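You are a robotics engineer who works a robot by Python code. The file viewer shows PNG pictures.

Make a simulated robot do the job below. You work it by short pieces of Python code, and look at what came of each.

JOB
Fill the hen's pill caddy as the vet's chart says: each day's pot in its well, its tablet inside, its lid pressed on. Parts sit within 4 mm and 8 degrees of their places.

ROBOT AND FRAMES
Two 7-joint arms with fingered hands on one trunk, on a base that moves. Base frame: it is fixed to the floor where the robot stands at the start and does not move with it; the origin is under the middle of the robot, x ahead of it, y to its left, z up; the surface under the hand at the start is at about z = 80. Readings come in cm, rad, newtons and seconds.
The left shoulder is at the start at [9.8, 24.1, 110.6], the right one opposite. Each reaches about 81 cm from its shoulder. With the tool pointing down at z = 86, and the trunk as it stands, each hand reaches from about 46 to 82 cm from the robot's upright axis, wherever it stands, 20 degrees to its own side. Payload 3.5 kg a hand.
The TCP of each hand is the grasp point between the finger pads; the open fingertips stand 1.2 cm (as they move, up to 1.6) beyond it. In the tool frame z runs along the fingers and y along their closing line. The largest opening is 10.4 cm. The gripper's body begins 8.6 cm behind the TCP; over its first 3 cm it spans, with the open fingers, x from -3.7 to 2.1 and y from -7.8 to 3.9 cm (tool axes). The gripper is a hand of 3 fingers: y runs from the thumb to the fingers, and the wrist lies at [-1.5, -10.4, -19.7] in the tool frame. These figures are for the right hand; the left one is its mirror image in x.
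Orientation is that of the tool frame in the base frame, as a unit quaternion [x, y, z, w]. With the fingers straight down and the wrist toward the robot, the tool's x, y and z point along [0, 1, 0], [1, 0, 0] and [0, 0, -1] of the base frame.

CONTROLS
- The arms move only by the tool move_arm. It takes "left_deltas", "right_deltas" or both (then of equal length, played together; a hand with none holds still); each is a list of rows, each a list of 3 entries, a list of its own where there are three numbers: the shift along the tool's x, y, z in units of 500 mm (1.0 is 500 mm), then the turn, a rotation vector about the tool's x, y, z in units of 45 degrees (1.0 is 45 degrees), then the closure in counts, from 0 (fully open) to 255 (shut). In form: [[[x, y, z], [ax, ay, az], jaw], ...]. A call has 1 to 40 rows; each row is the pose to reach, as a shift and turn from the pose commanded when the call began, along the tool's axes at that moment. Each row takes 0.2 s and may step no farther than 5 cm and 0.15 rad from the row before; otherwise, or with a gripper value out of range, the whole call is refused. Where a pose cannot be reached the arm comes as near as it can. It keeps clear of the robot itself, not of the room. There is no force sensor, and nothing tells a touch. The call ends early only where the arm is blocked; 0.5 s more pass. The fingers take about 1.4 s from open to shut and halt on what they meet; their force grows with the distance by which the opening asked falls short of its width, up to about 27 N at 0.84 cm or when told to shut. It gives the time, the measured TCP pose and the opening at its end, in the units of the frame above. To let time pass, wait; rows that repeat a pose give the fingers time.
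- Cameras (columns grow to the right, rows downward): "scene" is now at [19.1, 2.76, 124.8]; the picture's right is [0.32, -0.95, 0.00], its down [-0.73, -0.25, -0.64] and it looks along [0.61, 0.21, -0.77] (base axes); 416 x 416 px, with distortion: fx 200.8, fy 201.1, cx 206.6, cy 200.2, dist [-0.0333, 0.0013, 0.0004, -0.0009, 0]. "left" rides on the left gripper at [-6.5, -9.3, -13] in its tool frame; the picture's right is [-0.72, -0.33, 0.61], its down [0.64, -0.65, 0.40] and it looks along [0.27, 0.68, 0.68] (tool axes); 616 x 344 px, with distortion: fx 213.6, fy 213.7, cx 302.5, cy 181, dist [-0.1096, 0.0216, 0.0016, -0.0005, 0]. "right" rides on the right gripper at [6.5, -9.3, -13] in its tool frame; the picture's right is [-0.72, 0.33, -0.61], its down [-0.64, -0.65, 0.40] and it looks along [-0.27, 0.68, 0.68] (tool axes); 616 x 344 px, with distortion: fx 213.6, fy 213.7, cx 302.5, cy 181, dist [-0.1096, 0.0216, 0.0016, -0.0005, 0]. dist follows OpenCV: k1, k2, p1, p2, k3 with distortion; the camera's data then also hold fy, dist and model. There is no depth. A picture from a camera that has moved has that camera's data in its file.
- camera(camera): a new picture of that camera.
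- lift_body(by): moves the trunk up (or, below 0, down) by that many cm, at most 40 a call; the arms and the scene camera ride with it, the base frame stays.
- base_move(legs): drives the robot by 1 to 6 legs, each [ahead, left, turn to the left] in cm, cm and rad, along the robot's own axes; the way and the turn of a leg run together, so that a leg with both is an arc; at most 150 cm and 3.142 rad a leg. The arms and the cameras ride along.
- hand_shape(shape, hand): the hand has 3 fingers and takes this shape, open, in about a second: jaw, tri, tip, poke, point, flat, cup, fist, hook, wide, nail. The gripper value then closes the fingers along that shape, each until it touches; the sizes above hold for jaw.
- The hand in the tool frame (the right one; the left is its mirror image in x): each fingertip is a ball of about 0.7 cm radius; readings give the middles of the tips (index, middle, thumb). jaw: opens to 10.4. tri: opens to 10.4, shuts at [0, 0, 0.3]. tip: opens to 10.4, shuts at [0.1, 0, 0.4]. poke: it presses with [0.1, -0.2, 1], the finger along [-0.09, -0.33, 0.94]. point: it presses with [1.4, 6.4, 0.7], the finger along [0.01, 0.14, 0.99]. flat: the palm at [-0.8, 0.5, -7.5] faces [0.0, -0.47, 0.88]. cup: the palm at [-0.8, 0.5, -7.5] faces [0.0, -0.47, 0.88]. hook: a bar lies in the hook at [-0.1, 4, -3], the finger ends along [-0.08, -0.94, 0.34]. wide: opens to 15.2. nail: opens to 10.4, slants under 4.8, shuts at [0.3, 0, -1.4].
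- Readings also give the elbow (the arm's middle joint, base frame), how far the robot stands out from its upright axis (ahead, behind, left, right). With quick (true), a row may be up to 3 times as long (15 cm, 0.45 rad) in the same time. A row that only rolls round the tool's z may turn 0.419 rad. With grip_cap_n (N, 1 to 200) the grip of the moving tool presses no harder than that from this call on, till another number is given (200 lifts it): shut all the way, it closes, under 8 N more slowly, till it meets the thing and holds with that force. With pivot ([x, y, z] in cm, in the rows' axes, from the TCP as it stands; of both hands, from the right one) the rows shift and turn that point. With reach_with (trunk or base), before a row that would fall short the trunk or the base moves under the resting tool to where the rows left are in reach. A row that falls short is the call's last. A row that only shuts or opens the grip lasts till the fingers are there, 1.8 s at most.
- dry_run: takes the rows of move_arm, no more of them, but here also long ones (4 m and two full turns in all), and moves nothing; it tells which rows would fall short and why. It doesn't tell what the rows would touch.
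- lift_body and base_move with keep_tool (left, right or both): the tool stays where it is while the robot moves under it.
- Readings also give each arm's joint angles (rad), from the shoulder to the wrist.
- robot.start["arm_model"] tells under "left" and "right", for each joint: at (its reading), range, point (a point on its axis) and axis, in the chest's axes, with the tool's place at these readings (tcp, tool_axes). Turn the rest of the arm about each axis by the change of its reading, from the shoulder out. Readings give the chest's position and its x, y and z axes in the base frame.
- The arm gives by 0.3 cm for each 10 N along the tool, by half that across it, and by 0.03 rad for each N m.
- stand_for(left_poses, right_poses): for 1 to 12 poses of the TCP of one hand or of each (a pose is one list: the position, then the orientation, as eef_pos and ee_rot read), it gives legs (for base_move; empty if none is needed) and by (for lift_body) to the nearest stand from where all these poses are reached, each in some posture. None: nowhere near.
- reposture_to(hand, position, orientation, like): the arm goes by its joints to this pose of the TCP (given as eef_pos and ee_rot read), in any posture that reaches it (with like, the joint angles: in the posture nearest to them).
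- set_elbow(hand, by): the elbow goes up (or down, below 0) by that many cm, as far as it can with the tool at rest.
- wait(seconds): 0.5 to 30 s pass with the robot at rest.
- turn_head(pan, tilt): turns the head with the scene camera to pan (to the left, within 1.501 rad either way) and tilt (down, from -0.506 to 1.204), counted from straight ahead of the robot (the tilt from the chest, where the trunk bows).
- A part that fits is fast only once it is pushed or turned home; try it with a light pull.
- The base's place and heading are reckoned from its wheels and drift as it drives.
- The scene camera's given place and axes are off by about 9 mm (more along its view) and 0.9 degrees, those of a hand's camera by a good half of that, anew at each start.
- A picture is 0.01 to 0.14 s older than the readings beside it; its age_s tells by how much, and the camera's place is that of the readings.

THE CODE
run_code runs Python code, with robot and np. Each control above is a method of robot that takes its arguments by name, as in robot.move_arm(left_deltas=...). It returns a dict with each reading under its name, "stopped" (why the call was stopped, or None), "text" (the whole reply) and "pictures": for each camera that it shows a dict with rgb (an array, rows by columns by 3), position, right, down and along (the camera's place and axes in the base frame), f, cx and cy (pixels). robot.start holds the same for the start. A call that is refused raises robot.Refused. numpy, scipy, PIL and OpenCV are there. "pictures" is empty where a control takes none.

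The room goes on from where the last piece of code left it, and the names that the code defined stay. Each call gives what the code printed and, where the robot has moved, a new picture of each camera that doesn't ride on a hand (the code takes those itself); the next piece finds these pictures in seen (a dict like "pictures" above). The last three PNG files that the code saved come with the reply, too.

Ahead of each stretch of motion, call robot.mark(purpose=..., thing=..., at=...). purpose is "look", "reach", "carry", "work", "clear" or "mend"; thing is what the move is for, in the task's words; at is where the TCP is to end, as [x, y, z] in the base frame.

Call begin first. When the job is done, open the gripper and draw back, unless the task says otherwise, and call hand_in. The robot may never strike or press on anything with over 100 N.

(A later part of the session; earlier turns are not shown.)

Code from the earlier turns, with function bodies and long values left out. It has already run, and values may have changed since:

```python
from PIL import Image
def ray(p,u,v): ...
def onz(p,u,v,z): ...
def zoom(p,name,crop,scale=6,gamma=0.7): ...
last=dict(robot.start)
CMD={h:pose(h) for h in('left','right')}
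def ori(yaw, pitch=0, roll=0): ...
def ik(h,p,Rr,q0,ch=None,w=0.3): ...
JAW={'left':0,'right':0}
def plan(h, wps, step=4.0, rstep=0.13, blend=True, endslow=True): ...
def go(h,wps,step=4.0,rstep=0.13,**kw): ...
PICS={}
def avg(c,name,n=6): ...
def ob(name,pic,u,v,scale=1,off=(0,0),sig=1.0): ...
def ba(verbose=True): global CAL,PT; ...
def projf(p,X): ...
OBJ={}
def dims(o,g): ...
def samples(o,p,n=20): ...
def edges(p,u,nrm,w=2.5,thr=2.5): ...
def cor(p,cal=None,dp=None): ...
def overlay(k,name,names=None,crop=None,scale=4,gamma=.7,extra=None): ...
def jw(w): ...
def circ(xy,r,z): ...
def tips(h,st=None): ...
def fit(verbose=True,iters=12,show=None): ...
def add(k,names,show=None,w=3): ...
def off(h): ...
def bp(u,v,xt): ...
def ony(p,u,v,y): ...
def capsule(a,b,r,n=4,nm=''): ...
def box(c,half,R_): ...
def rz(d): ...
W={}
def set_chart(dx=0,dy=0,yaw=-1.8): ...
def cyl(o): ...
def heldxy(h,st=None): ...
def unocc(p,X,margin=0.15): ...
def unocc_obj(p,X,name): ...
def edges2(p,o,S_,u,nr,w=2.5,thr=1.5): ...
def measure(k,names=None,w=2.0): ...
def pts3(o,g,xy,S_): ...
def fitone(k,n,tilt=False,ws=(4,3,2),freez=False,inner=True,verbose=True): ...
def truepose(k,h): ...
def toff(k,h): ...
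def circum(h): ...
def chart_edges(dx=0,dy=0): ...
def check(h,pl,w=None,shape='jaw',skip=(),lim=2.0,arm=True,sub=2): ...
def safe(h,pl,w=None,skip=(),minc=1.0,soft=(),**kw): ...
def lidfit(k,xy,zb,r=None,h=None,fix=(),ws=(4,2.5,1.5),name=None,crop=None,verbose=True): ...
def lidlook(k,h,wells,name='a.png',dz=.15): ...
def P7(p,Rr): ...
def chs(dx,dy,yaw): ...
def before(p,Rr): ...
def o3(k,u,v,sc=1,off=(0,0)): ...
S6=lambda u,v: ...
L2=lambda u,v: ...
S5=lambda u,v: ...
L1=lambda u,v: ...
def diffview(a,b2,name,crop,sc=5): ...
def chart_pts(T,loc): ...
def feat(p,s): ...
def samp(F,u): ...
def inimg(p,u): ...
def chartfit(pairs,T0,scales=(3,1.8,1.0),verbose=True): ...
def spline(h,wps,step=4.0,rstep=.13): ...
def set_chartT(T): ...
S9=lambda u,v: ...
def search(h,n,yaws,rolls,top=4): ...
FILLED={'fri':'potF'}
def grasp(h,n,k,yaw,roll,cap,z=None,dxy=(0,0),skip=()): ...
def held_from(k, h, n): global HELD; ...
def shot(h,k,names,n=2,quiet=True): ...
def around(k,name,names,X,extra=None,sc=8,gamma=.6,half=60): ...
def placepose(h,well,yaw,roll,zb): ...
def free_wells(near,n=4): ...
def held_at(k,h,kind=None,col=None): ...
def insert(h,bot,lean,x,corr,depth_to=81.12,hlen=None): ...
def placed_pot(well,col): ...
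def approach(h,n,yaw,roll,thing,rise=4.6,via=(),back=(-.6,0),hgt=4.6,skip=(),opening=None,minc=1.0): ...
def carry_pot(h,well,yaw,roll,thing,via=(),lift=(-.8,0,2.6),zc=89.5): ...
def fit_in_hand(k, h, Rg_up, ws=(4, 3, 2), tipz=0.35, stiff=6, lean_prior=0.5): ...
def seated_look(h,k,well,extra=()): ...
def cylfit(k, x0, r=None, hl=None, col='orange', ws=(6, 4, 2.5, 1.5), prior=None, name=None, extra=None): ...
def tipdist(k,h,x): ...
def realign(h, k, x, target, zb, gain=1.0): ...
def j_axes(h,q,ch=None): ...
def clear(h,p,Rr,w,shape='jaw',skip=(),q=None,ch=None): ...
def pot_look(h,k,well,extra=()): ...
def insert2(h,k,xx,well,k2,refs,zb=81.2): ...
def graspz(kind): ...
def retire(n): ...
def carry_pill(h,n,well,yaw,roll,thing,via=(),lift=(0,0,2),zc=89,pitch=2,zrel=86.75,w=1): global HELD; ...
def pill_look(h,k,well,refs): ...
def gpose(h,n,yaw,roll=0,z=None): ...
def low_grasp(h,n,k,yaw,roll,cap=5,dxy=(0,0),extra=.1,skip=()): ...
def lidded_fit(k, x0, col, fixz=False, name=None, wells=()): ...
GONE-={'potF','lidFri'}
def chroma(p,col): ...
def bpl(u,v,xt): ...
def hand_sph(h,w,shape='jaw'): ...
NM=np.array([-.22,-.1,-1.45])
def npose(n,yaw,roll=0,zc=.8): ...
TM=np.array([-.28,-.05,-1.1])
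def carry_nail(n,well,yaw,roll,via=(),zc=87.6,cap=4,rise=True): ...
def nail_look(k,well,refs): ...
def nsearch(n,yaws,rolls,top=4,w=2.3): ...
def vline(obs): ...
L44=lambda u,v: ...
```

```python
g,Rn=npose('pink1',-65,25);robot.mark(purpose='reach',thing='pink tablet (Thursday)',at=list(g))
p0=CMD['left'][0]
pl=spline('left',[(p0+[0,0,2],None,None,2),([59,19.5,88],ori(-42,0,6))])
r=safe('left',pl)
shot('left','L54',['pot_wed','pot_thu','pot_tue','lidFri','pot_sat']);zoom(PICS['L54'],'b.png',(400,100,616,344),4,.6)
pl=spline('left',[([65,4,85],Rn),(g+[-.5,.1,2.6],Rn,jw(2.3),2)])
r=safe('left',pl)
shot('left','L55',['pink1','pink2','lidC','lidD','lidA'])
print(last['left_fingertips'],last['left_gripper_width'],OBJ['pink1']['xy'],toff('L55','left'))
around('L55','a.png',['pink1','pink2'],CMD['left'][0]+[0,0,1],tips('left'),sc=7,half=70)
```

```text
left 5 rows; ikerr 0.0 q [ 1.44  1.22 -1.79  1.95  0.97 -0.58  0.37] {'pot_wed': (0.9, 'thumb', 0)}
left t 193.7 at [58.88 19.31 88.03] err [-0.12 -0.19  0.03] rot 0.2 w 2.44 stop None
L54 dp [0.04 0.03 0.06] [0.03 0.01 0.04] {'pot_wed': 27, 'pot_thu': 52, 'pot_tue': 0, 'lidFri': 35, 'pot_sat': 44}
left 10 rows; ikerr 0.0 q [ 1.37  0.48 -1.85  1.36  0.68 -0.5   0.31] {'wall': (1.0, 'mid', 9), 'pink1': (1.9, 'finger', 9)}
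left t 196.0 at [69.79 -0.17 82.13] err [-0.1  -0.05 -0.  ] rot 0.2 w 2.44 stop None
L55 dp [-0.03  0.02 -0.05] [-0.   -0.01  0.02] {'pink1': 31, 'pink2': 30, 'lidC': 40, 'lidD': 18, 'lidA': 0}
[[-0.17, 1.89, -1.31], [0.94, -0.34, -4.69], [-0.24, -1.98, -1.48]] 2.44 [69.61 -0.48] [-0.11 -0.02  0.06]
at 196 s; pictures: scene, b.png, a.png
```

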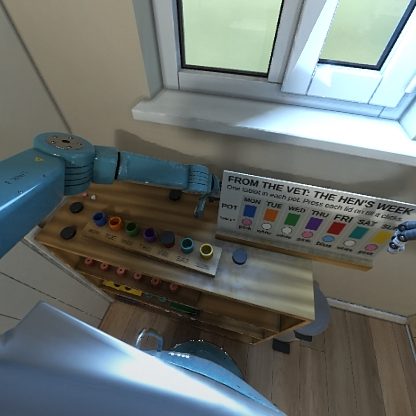

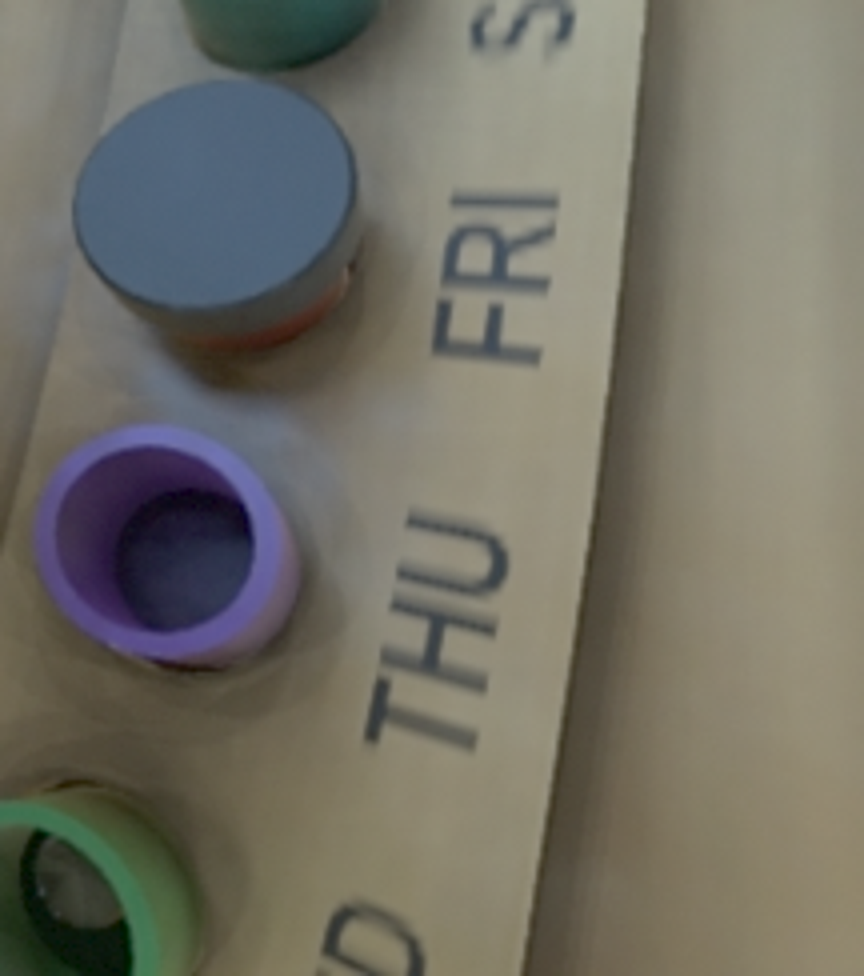

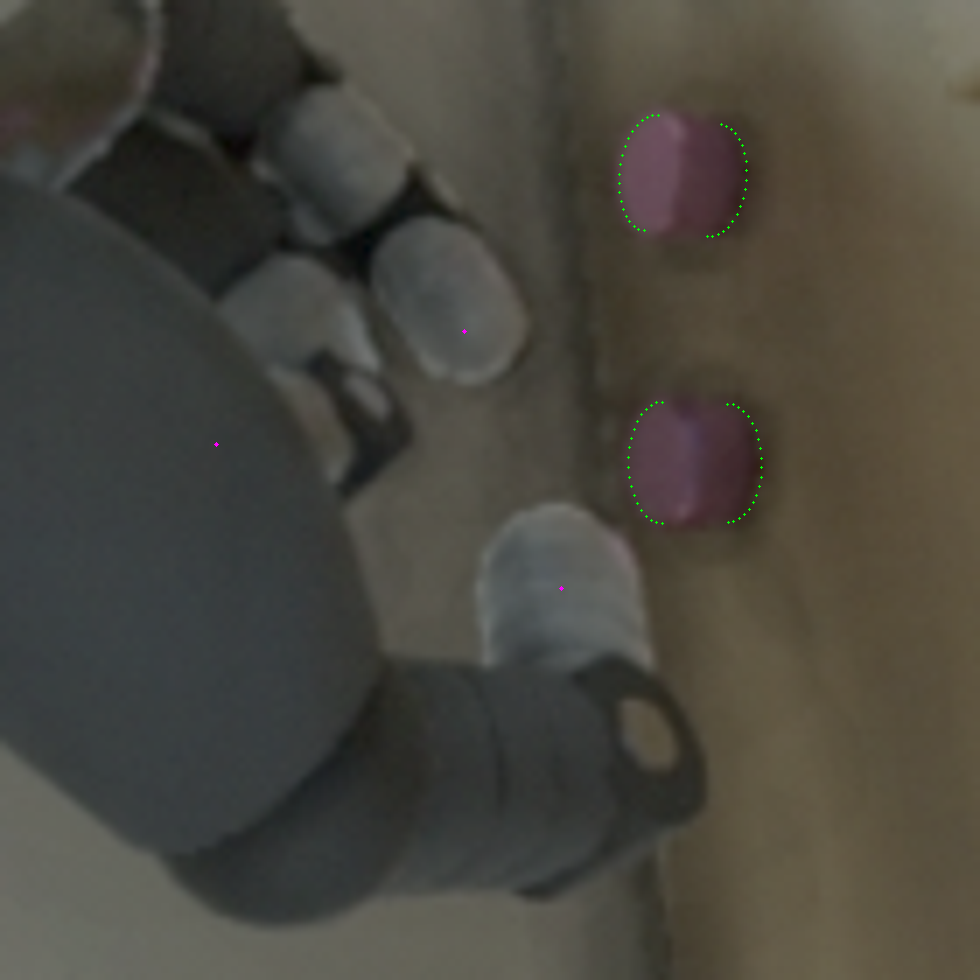

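```python
import inspect
print({k:v for k,v in OBJ.items()})
print(W.keys())
print(CMD['left'],JAW)
print(npose('pink1',-65,25))
```

```text
{'lidA': {'kind': 'lid', 'xy': array([50.22, -9.44]), 'dz': 0}, 'lidB': {'kind': 'lid', 'xy': array([60.1 , -7.48]), 'dz': 0}, 'lidC': {'kind': 'lid', 'xy': array([67.35, -9.58]), 'dz': 0}, 'lidD': {'kind': 'lid', 'xy': array([ 66.07, -17.07]), 'dz': 0}, 'lidE': {'kind': 'lid', 'xy': array([55.22, 49.68]), 'dz': 0}, 'lidF': {'kind': 'lid', 'xy': array([45.38, 45.78]), 'dz': 0}, 'lidG': {'kind': 'lid', 'xy': array([69.02, 17.28]), 'dz': 0}, 'blue': {'kind': 'pill', 'xy': array([41.21, -6.4 ]), 'dz': 0, 'col': 'blue'}, 'whiteM': {'kind': 'pill', 'xy': array([50.42,  9.89]), 'dz': np.float64(2.503863835360202), 'col': 'white'}, 'pinkL': {'kind': 'pill', 'xy': array([61.39, 50.26]), 'dz': 0, 'col': 'pink'}, 'whiteL': {'kind': 'pill', 'xy': array([60.99, 46.45]), 'dz': 0, 'col': 'white'}, 'pink1': {'kind': 'pill', 'xy': array([69.61, -0.48]), 'dz': 0, 'col': 'pink'}, 'pink2': {'kind': 'pill', 'xy': array([68.85, -4.06]), 'dz': 0, 'col': 'pink'}, 'whiteB': {'kind': 'pill', 'xy': array([67.38, 11.45]), 'dz': 0, 'col': 'white'}, 'red': {'kind': 'pot', 'xy': array([ 58.85, -13.73]), 'dz': 0, 'col': 'red'}, 'yel': {'kind': 'pot', 'xy': array([48.27, 51.49]), 'dz': 0, 'col': 'yellow'}, 'bluepot': {'kind': 'pot', 'xy': array([66.34, 49.35]), 'dz': 0, 'col': 'blue'}, 'green': {'kind': 'pot', 'xy': array([68.64,  4.4 ]), 'dz': 0, 'col': 'green'}, 'purple': {'kind': 'pot', 'xy': array([69.26, 25.38]), 'dz': 0, 'col': 'purple'}, 'orange': {'kind': 'pot', 'xy': array([70.28, 32.87]), 'dz': 0, 'col': 'orange'}, 'mon': {'kind': 'well', 'xy': array([50.92, 36.1 ]), 'dz': 0}, 'tue': {'kind': 'well', 'xy': array([50.45, 30.13]), 'dz': 0}, 'wed': {'kind':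 'well', 'xy': array([49.98, 24.14]), 'dz': 0}, 'thu': {'kind': 'well', 'xy': array([49.51, 18.16]), 'dz': 0}, 'fri': {'kind': 'well', 'xy': array([49.02, 12.19]), 'dz': 0}, 'sat': {'kind': 'well', 'xy': array([48.56,  6.21]), 'dz': 0}, 'sun': {'kind': 'well', 'xy': array([48.08,  0.23]), 'dz': 0}, 'held': {'kind': 'pot', 'xy': array([48.19,  0.36]), 'dz': np.float64(1.3121375344694286), 'col': 'yellow', 'signed': True, 'on': False}, 'potF': {'kind': 'pot', 'xy': array([49.03, 12.21]), 'dz': 1.22, 'col': 'red', 'nobottom': True}, 'lidFri': {'kind': 'lid', 'xy': array([49.03, 12.32]), 'dz': 4.62}, 'teal': {'kind': 'pot', 'xy': array([69.61, 40.28]), 'dz': 0, 'col': 'teal'}, 'green_was': {'kind': 'pot', 'xy': array([68.59,  4.41]), 'dz': 0, 'col': 'green'}, 'pot_wed': {'kind': 'pot', 'xy': array([50.  , 24.25]), 'dz': 1.22, 'col': 'green', 'nobottom': True}, 'purple_was': {'kind': 'pot', 'xy': array([69.18, 25.44]), 'dz': 0, 'col': 'purple'}, 'pot_thu': {'kind': 'pot', 'xy': array([49.34, 18.02]), 'dz': 1.22, 'col': 'purple', 'nobottom': True}, 'orange_was': {'kind': 'pot', 'xy': array([70.22, 32.95]), 'dz': 0, 'col': 'orange'}, 'pot_tue': {'kind': 'pot', 'xy': array([50.53, 30.08]), 'dz': 1.22, 'col': 'orange', 'nobottom': True}, 'teal_was': {'kind': 'pot', 'xy': array([69.55, 40.35]), 'dz': 0, 'col': 'teal'}, 'pot_sat': {'kind': 'pot', 'xy': array([48.58,  6.15]), 'dz': 1.22, 'col': 'teal', 'nobottom': True}, 'whiteM_was': {'kind': 'pill', 'xy': array([50.44,  9.9 ]), 'dz': np.float64(2.503863835360202), 'col': 'white'}, 'lidFri_was': {'kind': 'lid', 'xy': array([49.  , 12.22]), 'dz': np.float64(4.617907149851185)}, 'potF_was': {'kind': 'pot', 'xy': array([49.08, 12.19]), 'dz': 1.2, 'col': 'red', 'nobottom': True, 'lean': array([0., 0.]), 'lid': True}, 'bluepot_was': {'kind':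 'pot', 'xy': array([66.32, 49.37]), 'dz': 0, 'col': 'blue'}, 'pot_mon': {'kind': 'pot', 'xy': array([50.99, 36.08]), 'dz': 1.22, 'col': 'blue', 'nobottom': True}, 'yel_was': {'kind': 'pot', 'xy': array([48.27, 51.49]), 'dz': 0, 'col': 'yellow'}, 'pot_sun': {'kind': 'pot', 'xy': array([48.06,  0.36]), 'dz': 1.22, 'col': 'yellow', 'nobottom': True}, 'whiteB_was': {'kind': 'pill', 'xy': array([67.38, 11.45]), 'dz': 0, 'col': 'white'}}
dict_keys(['table', 'wall', 'lwall', 'sill', 'knob', 'caddy', 'foot', 'board'])
(array([69.89, -0.12, 82.13]), Rotation.from_matrix(array([[ 0.82,  0.42,  0.38],
                            [ 0.38, -0.91,  0.18],
                            [ 0.42,  0.  , -0.91]]))) {'left': 198.6057692307692, 'right': 117.69230769230765}
(array([70.39, -0.23, 79.52]), Rotation.from_matrix(array([[ 0.82,  0.42,  0.38],
                            [ 0.38, -0.91,  0.18],
                            [ 0.42, -0.  , -0.91]])))
at 196 s; pictures: none, as the robot has not moved
```

```python
g,Rn=npose('pink1',-65,25)
around('L55','a.png',['pink1','pink2'],[69.61,-0.48,80.5],sc=6,half=80)
```

```text
at 196 s; pictures: a.png
```

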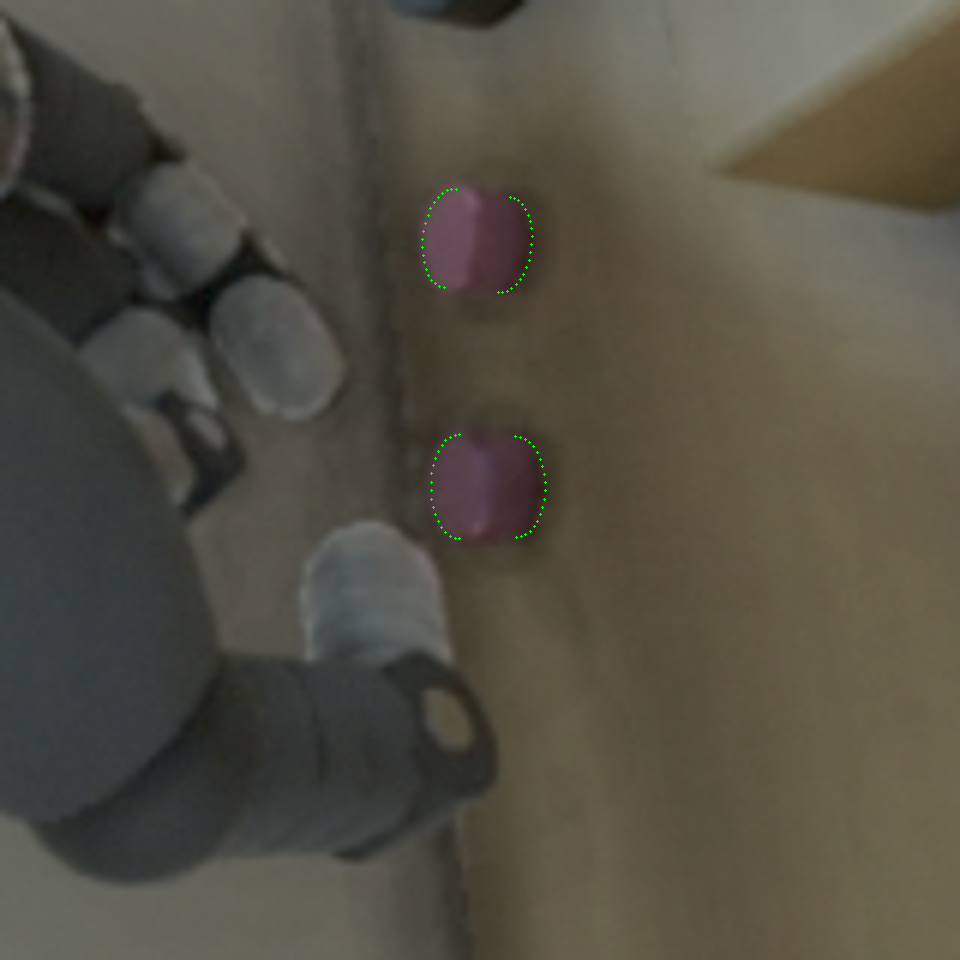

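```python
h='left';g,Rn=npose('pink1',-65,25);p=g-toff('L55',h)
print(p,NM)
pl=plan(h,[(p+[-.1,0,1.2],Rn,None,1.5),(p+[0,0,-.05],Rn,None,.8)])
r=safe(h,pl,2.3,skip=['table','pink1'],minc=.3)
print(tips(h),r['left_fingertips'])
shot(h,'L56',['pink2']);print(toff('L56',h))
around('L56','a.png',['pink1','pink2'],[69.61,-0.48,80.5],sc=7,half=70)
```

```text
[70.51 -0.21 79.47] [-0.22 -0.1  -1.45]
left 4 rows; ikerr 0.0 q [ 1.32  0.43 -1.86  1.24  0.68 -0.44  0.29] {'wall': (0.4, 'mid', 3), 'pink2': (0.5, 'finger', 3)}
left t 197.1 at [70.5  -0.32 79.57] err [-0.01 -0.11  0.15] rot 0.0 w 2.4 stop None
[[70.57 -2.42 80.75]
 [69.33 -0.49 84.22]
 [68.9   1.12 80.81]] [[-0.24, 1.93, -1.42], [0.94, -0.34, -4.69], [-0.24, -1.98, -1.48]]
L56 dp [ 0.01 -0.01  0.02] [0.01 0.03 0.  ] {'pink2': 29}
[-0.01 -0.12  0.13]
at 197 s; pictures: scene, a.png
```

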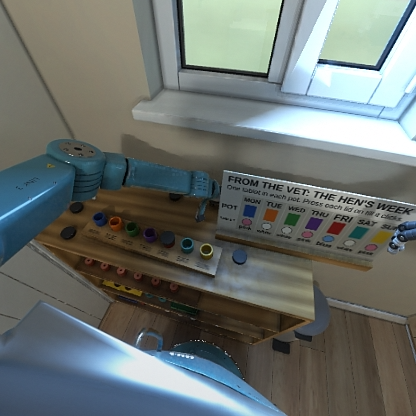

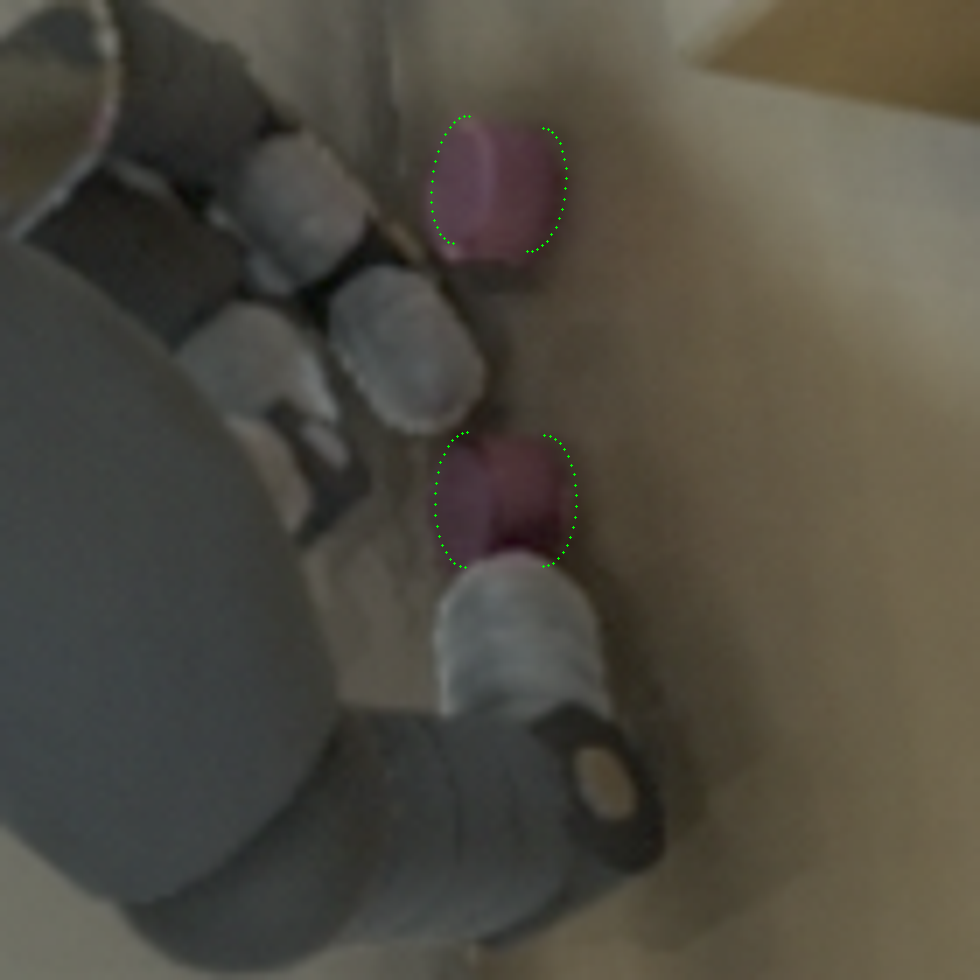

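```python
r=go(h,[(None,None,255)],grip_cap_n=5);print(r['left_fingertips'])
robot.mark(purpose='carry',thing='pink tablet (Thursday)',at=[49.4,18.1,87.2])
r=go(h,[(CMD[h][0]+[-.3,0,2.4],None,None,.85)]);print(r['left_fingertips'])
shot(h,'L57',['pink2'])
around('L57','a.png',['pink2'],tips(h)[[0,2]].mean(0),sc=7,half=70)
```

```text
left t 198.2 at [70.54 -0.31 79.54] err [ 0.03 -0.1   0.12] rot 0.1 w 1.44 stop None
[[-0.3, 1.28, -1.55], [0.91, -0.38, -4.92], [-0.21, -1.55, -1.6]]
left t 199.2 at [70.15 -0.39 81.77] err [-0.06 -0.18 -0.05] rot 0.1 w 1.17 stop None
[[-0.3, 1.26, -1.36], [0.9, -0.45, -5.39], [-0.29, -1.36, -1.52]]
L57 dp [ 0.01 -0.04  0.  ] [ 0.06  0.03 -0.  ] {'pink2': 32}
at 199 s; pictures: scene, a.png
```

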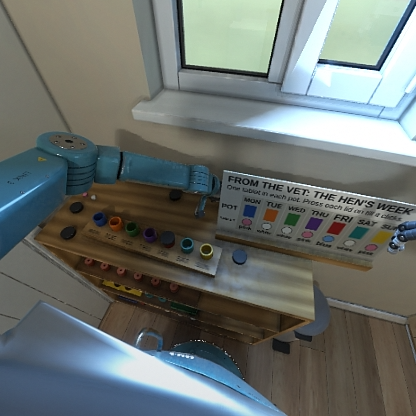

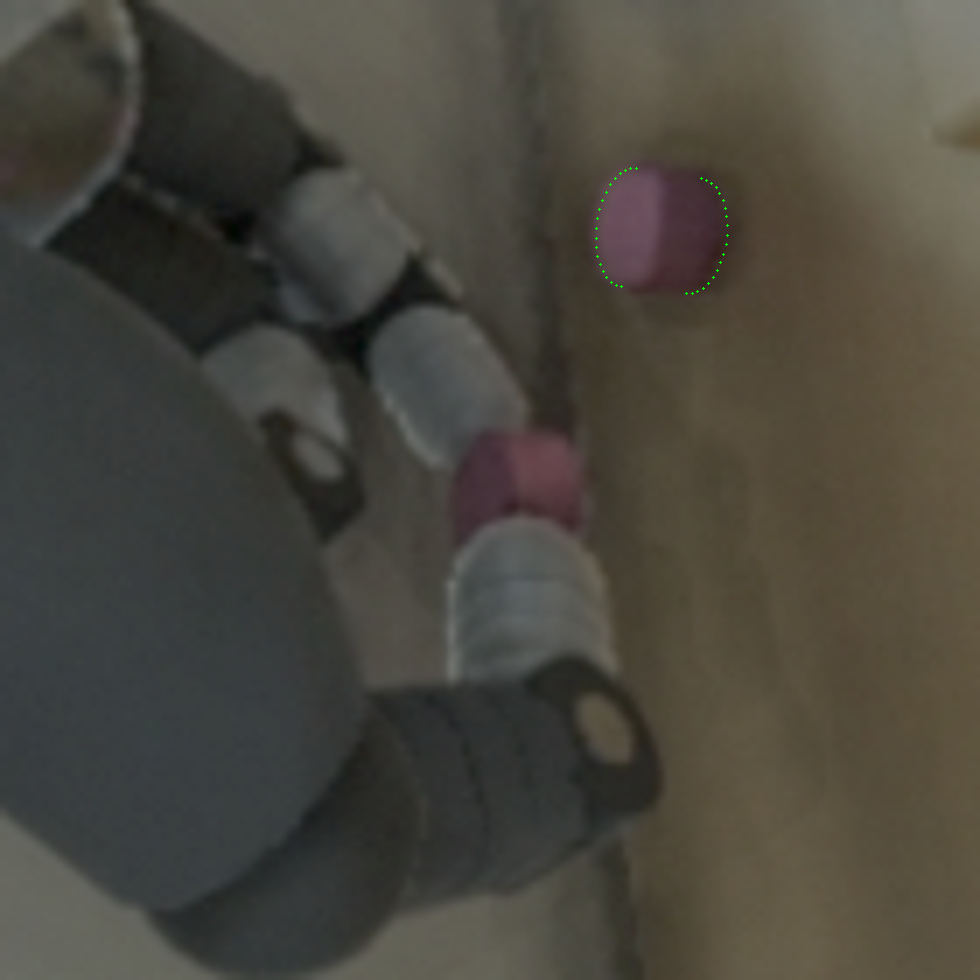

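```python
r=carry_nail('pink1','thu',-25,25,via=[([66,6,88],ori(-55,0,25))])
d=nail_look('L58','thu',['pot_thu','pot_sat','pot_sun'])
```

```text
left 12 rows; ikerr 0.0 q [ 1.15  1.11 -1.83  2.36  0.08 -1.36  1.14] {'pot_thu': (0.5, 'finger', 11), 'wall': (0.9, 'mid', 0), 'board': (1.5, 'flange', 1)}
left t 201.9 at [49.85 18.74 85.63] err [ 0.08 -0.06  0.31] rot 0.2 w 1.11 stop None
[[-0.29, 1.2, -1.42], [0.9, -0.45, -5.39], [-0.19, -1.51, -1.51]] [1.136, 1.107, -1.803, 2.36, 0.084, -1.372, 1.127]
L58 dp [ 0.   -0.    0.05] [-0.04 -0.01  0.06] {'pot_thu': 29, 'pot_sat': 44, 'pot_sun': 6}
tablet [49.54 18.17 86.5 ] pot [49.34 18.02] corr [-0.2  -0.15] w 1.11
at 202 s; pictures: scene, a.png
```

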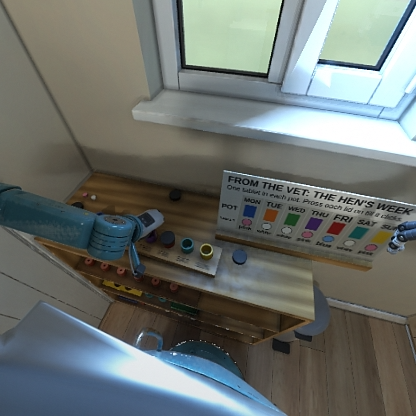

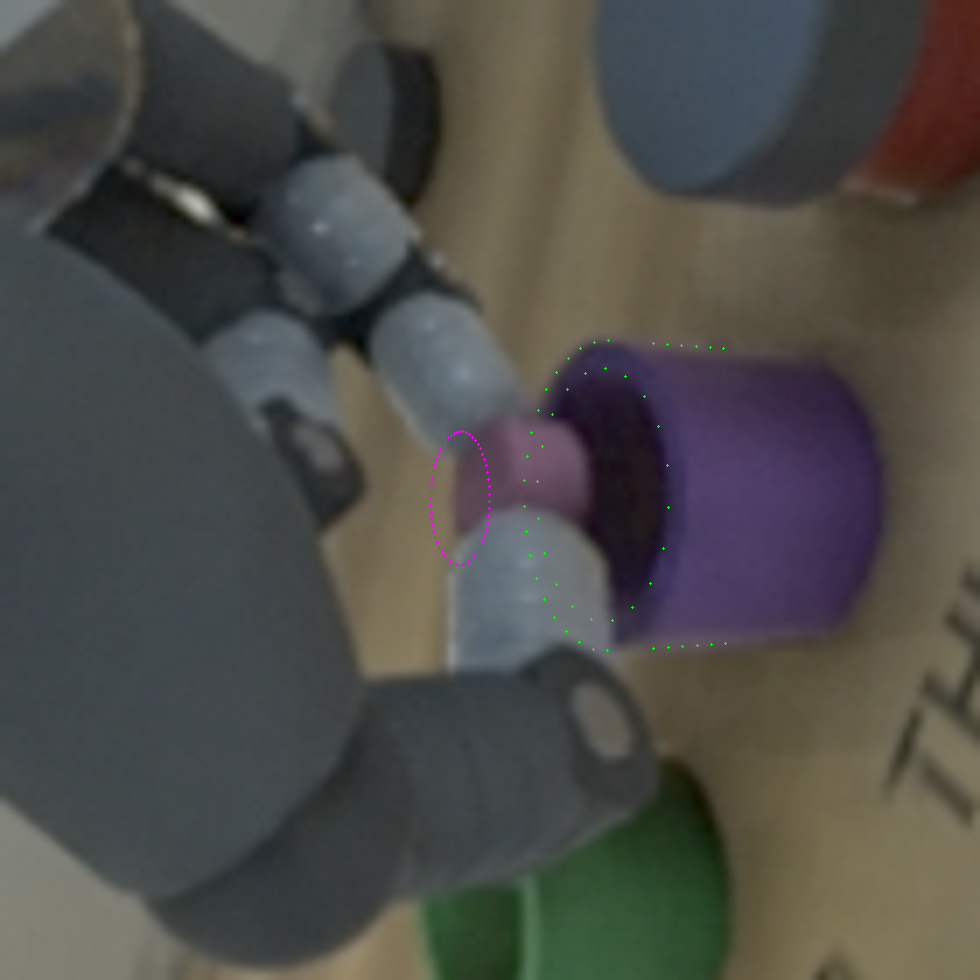

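```python
r=go(h,[(CMD[h][0]+[-.33,-.1,-.35],None,None,1)])
robot.mark(purpose='clear',thing='pink tablet (Thursday)',at=list(CMD[h][0]))
r=go(h,[(None,None,jw(2.4))]);print(r['left_fingertips'])
shot(h,'L59',['pot_thu','pot_sat'])
around('L59','a.png',[],[49.34,18.02,85],sc=7,half=70)
nsearch('pink2',range(-100,-40,4),[8,12,15,20,25])
```

```text
left t 202.5 at [49.37 18.67 85.16] err [-0.07 -0.03  0.19] rot 0.1 w 1.11 stop None
left t 203.7 at [49.38 18.68 85.17] err [-0.06 -0.02  0.2 ] rot 0.2 w 2.38 stop None
[[-0.16, 1.94, -1.29], [0.85, -0.35, -4.88], [-0.21, -2.03, -1.42]]
L59 dp [0.04 0.02 0.01] [-0.01  0.06  0.05] {'pot_thu': 33, 'pot_sat': 46}
   pink2 roll 8 [(0.3, -84, 'wall', 'palm'), (0.2, -80, 'wall', 'palm'), (0.2, -88, 'wall', 'flange'), (0.0, -76, 'wall', 'palm')]
   pink2 roll 12 [(0.4, -72, 'wall', 'palm'), (0.3, -68, 'wall', 'palm'), (0.3, -76, 'lidC', 'finger'), (0.3, -80, 'lidC', 'finger')]
   pink2 roll 15 [(0.5, -68, 'lidC', 'finger'), (0.4, -72, 'lidC', 'finger'), (0.3, -76, 'lidC', 'finger'), (0.2, -80, 'lidC', 'finger')]
   pink2 roll 20 [(0.3, -72, 'lidC', 'finger'), (0.2, -68, 'board', 'cam'), (0.2, -76, 'lidC', 'finger'), (0.1, -80, 'lidC', 'finger')]
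   pink2 roll 25 [(0.1, -72, 'board', 'wrist'), (0.1, -76, 'lidC', 'finger'), (0.0, -80, 'lidC', 'finger'), (0.0, -84, 'lidC', 'finger')]
at 204 s; pictures: scene, a.png
```

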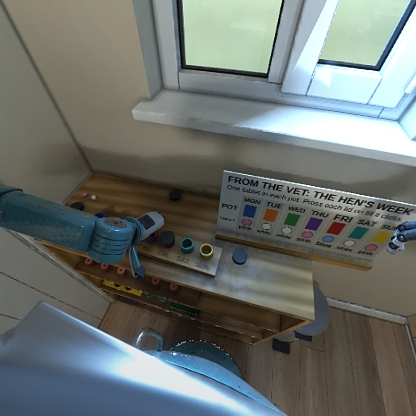

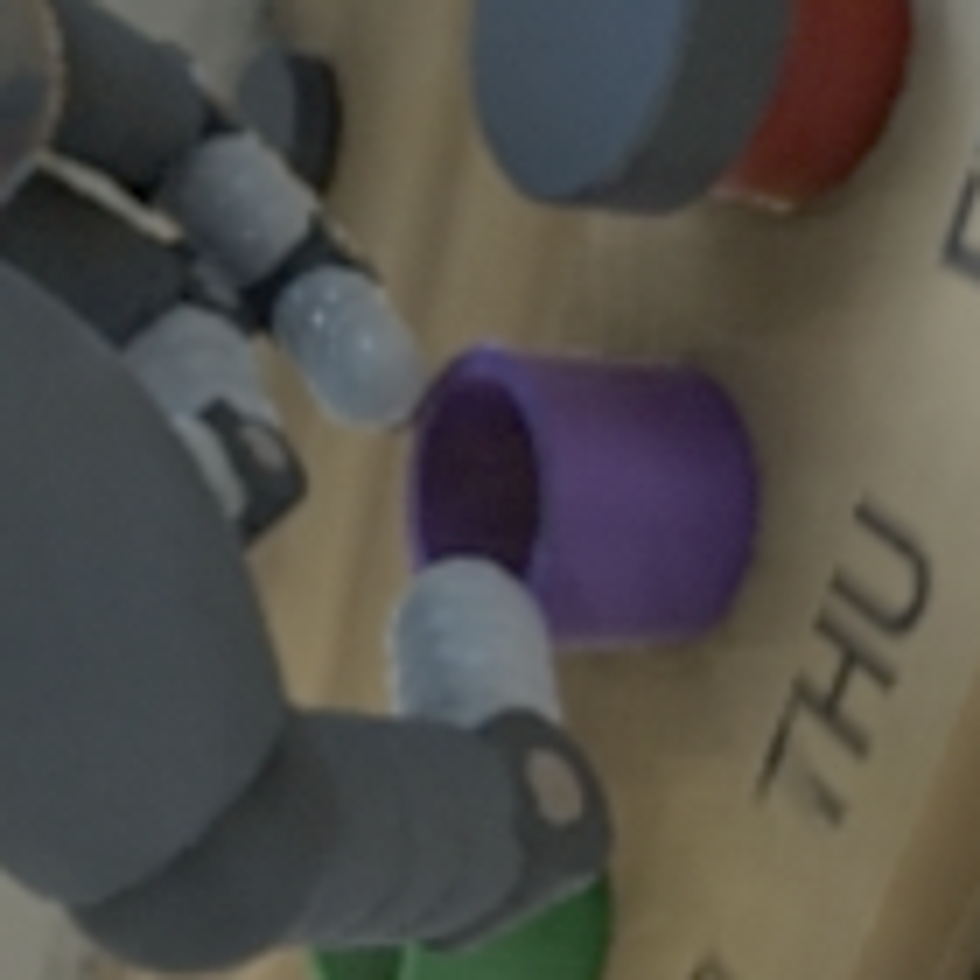

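```python
q0=np.array([1.32,0.43,-1.86,1.24,0.68,-0.44,0.29])
for yaw,roll in [(-72,12),(-70,14),(-68,15),(-72,15),(-72,18),(-76,15)]:
    p,Rr=npose('pink2',yaw,roll);q,e=ik('left',p,Rr,q0)
    c=clear('left',p,Rr,2.3,skip=['table','pink2'],q=q);c2=clear('left',p+[0,0,3],Rr,2.3,skip=['table','pink2'],q=ik('left',p+[0,0,3],Rr,q)[0])
    print(yaw,roll,p,q,round(e,2),{k:v for k,v in c.items() if v[0]<2},{k:v for k,v in c2.items() if v[0]<2})
```

```text
-72 12 [69.38 -3.99 79.37] [ 1.2   0.33 -1.54  0.99  1.43 -0.56 -0.61] 0.02 {'wall': (0.4, 'palm'), 'board': (1.0, 'j6'), 'lidC': (0.4, 'finger')} {'wall': (0.4, 'palm'), 'board': (0.9, 'j6')}
-70 14 [69.42 -3.95 79.39] [ 1.25  0.34 -1.67  1.04  1.35 -0.48 -0.42] 0.02 {'wall': (0.6, 'palm'), 'board': (0.4, 'j6'), 'lidC': (0.5, 'finger')} {'wall': (0.6, 'palm'), 'board': (0.3, 'j6')}
-68 15 [69.44 -3.93 79.4 ] [ 1.3   0.34 -1.77  1.08  1.27 -0.44 -0.25] 0.02 {'wall': (0.6, 'palm'), 'board': (0.0, 'j6'), 'lidC': (0.5, 'finger')} {'wall': (0.6, 'palm'), 'board': (0.1, 'j6')}
-72 15 [69.44 -3.97 79.4 ] [ 1.25  0.34 -1.66  1.04  1.36 -0.48 -0.49] 0.02 {'wall': (0.8, 'palm'), 'board': (0.5, 'j6'), 'lidC': (0.4, 'finger')} {'wall': (0.8, 'palm'), 'board': (0.4, 'j6')}
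-72 18 [69.51 -3.94 79.43] [ 1.31  0.34 -1.81  1.09  1.27 -0.4  -0.3 ] 0.02 {'wall': (1.1, 'palm'), 'board': (0.2, 'j6'), 'lidC': (0.3, 'finger')} {'wall': (1.1, 'palm'), 'board': (0.2, 'j6')}
-76 15 [69.45 -4.01 79.4 ] [ 1.2   0.33 -1.55  1.01  1.43 -0.54 -0.7 ] 0.02 {'wall': (0.9, 'palm'), 'board': (1.0, 'j6'), 'lidC': (0.3, 'finger')} {'wall': (0.9, 'palm'), 'board': (0.9, 'j6')}
at 204 s; pictures: none, as the robot has not moved
```

```python
def campos(h,p,Rr): return p+Rr.apply([-6.5 if h=='left' else 6.5,-9.3,-13])
def inview(h,pl,wells):
    for i,x in enumerate(pl):
        c=campos(h,x[0],x[1]);print(i,x[0],'cam',c,{w:int(np.degrees(np.arctan2(np.linalg.norm(c[:2]-OBJ[w]['xy']),c[2]-85.3))) for w in wells})
g,Rn=npose('pink2',-76,15);pre=g+[-.2,.1,2.6]
wps=[(CMD[h][0]+[.5,0,2.5],None,None,3),([58,13,88.5],ori(-35,0,18)),([67.5,5,87],ori(-72,0,17)),(pre+[-.3,2,1.2],Rn,None,2.5),(pre,Rn,None,1.5)]
pl=spline(h,wps);check(h,pl,2.3,skip=['table']);inview(h,pl,['thu','wed'])
```

```text
left 15 rows; ikerr 0.01 q [ 1.37  0.37 -1.8   1.11  1.55 -0.46 -0.57] {'pot_thu': (0.7, 'finger', 0), 'board': (1.0, 'j6', 14), 'wall': (1.1, 'palm', 14), 'pink2': (1.9, 'finger', 14)}
0 [49.68 18.68 86.05] cam [36.44 12.31 95.09] {'thu': 55, 'wed': 61}
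1 [51.4  17.66 87.59] cam [38.07 11.87 96.89] {'thu': 48, 'wed': 55}
2 [54.45 15.51 88.05] cam [41.   10.99 97.86] {'thu': 41, 'wed': 51}
3 [57.42 13.38 88.37] cam [43.91 10.22 98.61] {'thu': 36, 'wed': 48}
4 [59.58 11.67 88.25] cam [45.89 10.13 98.64] {'thu': 33, 'wed': 47}
5 [61.42 10.12 87.96] cam [47.68 10.32 98.39] {'thu': 31, 'wed': 46}
6 [63.26  8.57 87.67] cam [49.67 10.5  98.14] {'thu': 30, 'wed': 46}
7 [65.09  7.03 87.38] cam [51.89 10.65 97.88] {'thu': 32, 'wed': 47}
8 [66.85  5.45 87.04] cam [54.2  10.64 97.57] {'thu': 35, 'wed': 49}
9 [67.8   3.58 86.22] cam [55.55  9.53 96.83] {'thu': 42, 'wed': 53}
10 [68.23  1.53 85.09] cam [56.22  7.76 95.8 ] {'thu': 49, 'wed': 59}
11 [68.66 -0.53 83.96] cam [56.89  5.98 94.77] {'thu': 56, 'wed': 64}
12 [68.99 -2.25 82.99] cam [57.37  4.42 93.86] {'thu': 61, 'wed': 67}
13 [69.18 -3.43 82.28] cam [57.57  3.26 93.16] {'thu': 65, 'wed': 70}
14 [69.25 -3.91 82.  ] cam [57.64  2.78 92.87] {'thu': 66, 'wed': 71}
at 204 s; pictures: none, as the robot has not moved
```

```python
robot.mark(purpose='reach',thing='pink tablet (Sunday)',at=list(g))
wps=[(CMD[h][0]+[.5,0,2.5],None,None,3),([61,16,88.5],ori(-35,0,18)),([67.5,5,87],ori(-72,0,17)),(pre+[-.3,2,1.2],Rn,None,2.5),(pre,Rn,None,1.5)]
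pl=spline(h,wps);check(h,pl,2.3,skip=['table'])
ang=[np.arctan2(np.linalg.norm(campos(h,x[0],x[1])[:2]-OBJ['thu']['xy']),campos(h,x[0],x[1])[2]-85.3) for x in pl];i=int(np.argmin(ang));print(i,np.degrees(ang[i]))
r=safe(h,pl[:i+1],2.3,skip=['table'],minc=.5)
shot(h,'L60',[],n=4);around('L60','a.png',[],[49.4,18.1,83.5],sc=6,half=80,gamma=.5)
rest=pl[i+1:]
```

```text
left 15 rows; ikerr 0.01 q [ 1.37  0.37 -1.8   1.11  1.55 -0.46 -0.57] {'pot_thu': (0.7, 'finger', 0), 'board': (1.0, 'j6', 14), 'wall': (1.1, 'palm', 14), 'pink2': (1.9, 'finger', 14)}
4 22.690085375151888
left 5 rows; ikerr 0.0 q [ 1.37  1.01 -1.72  1.98  0.56 -0.88  0.7 ] {'pot_thu': (0.7, 'finger', 0)}
left t 205.8 at [61.87 14.6  88.55] err [ 0.12 -0.11  0.23] rot 0.3 w 2.37 stop None
at 206 s; pictures: scene, a.png
```

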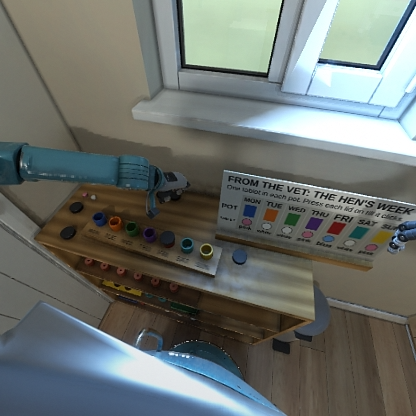

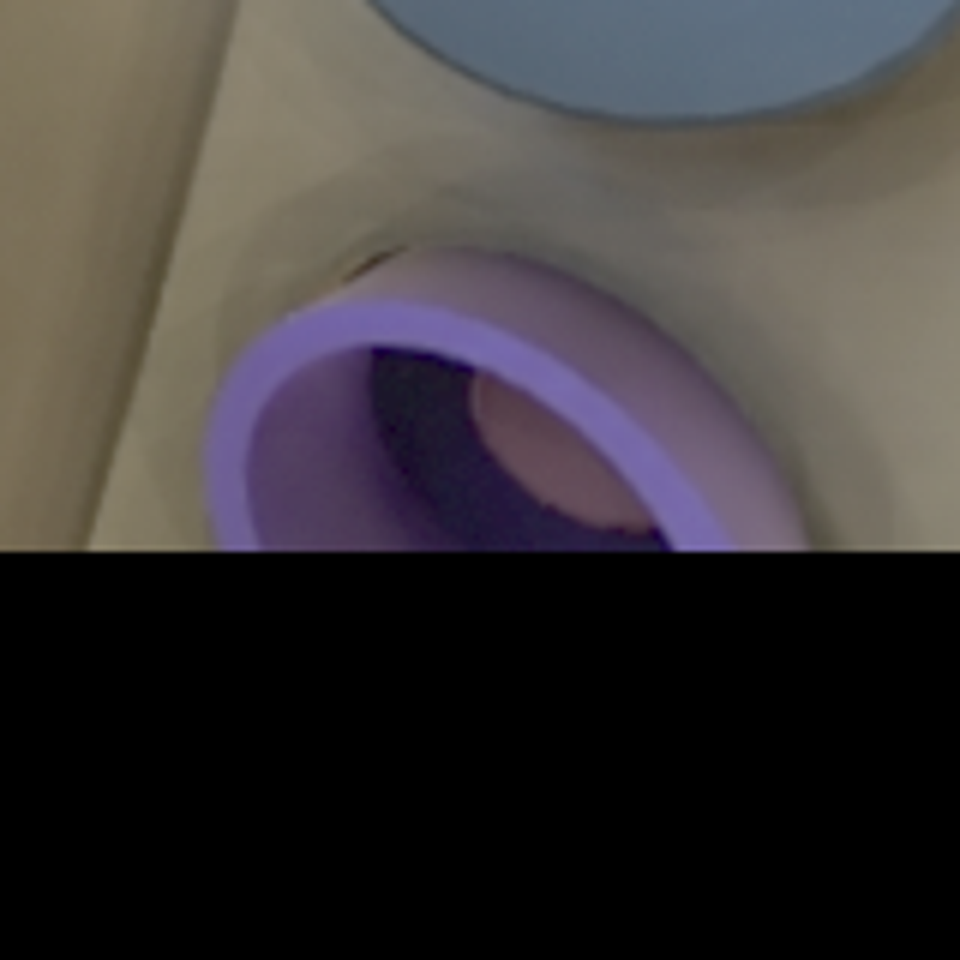

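```python
r=safe(h,rest,2.3,skip=['table'],minc=.5);print(r['left_joint angles'])
shot(h,'L61',['pink2','lidC']);print(toff('L61',h),OBJ['pink2']['xy'],OBJ['lidC']['xy'])
around('L61','a.png',['pink2','lidC'],[68.85,-4.05,80.5],sc=6,half=80)
Image.fromarray(PICS['L61']['rgb']).resize((1232,688)).save('b.png')
```

```text
left 10 rows; ikerr 0.01 q [ 1.38  0.37 -1.82  1.12  1.56 -0.45 -0.56] {'board': (1.0, 'j6', 9), 'wall': (1.1, 'palm', 9), 'pink2': (1.9, 'finger', 9)}
left t 208.3 at [69.22 -3.97 82.04] err [-0.03 -0.06  0.04] rot 0.2 w 2.37 stop None
[1.4, 0.353, -1.864, 1.103, 1.602, -0.424, -0.564]
L61 dp [-0.05 -0.03 -0.01] [ 0.03 -0.12 -0.05] {'pink2': 36, 'lidC': 39}
[-0.01 -0.1   0.12] [68.86 -4.05] [67.35 -9.58]
at 208 s; pictures: scene, a.png, b.png
```

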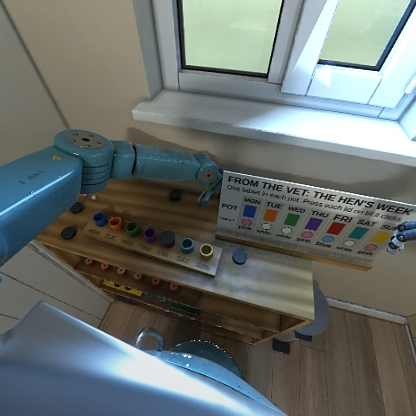

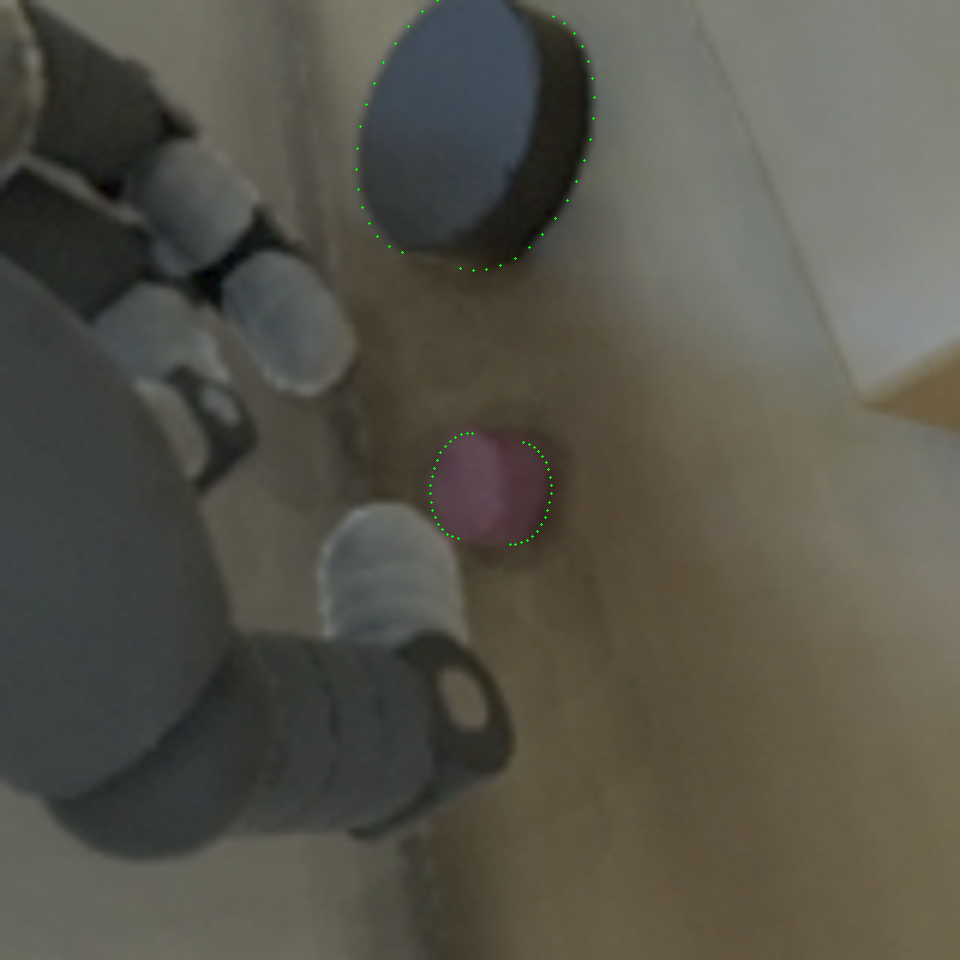

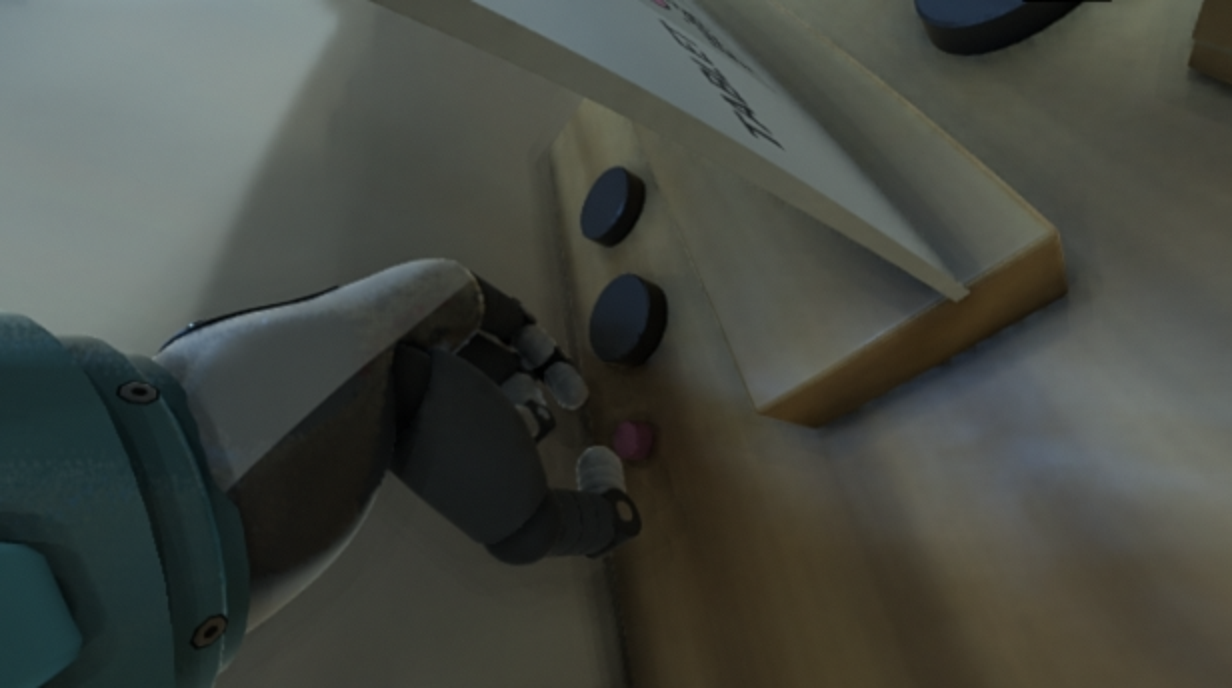

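```python
g,Rn=npose('pink2',-76,15);p=g+[0,.13,-.1]
pl=plan(h,[(p+[-.1,0,1.2],Rn,None,1.5),(p,Rn,None,.8)])
r=safe(h,pl,2.3,skip=['table','pink2'],minc=.3)
T=tips(h);print(T,T[[0,2]].mean(0),r['left_fingertips'])
shot(h,'L62',['lidC']);print(toff('L62',h))
around('L62','a.png',['pink2','lidC'],[68.85,-4.05,80.5],sc=7,half=70)
```

```text
left 4 rows; ikerr 0.0 q [ 1.32  0.32 -1.82  1.    1.66 -0.41 -0.7 ] {'lidC': (0.2, 'finger', 3), 'wall': (0.9, 'palm', 2), 'board': (1.0, 'j6', 0)}
left t 209.3 at [69.41 -4.11 79.54] err [-0.04 -0.23  0.24] rot 0.2 w 2.43 stop None
[[69.28 -6.07 80.8 ]
 [68.96 -3.84 84.3 ]
 [68.36 -2.28 80.86]] [68.82 -4.18 80.83] [[-0.26, 1.87, -1.38], [0.88, -0.38, -4.69], [-0.21, -2.03, -1.42]]
L62 dp [0.   0.06 0.05] [-0.13  0.03  0.01] {'lidC': 34}
[ 0.03 -0.18  0.18]
at 209 s; pictures: scene, a.png
```

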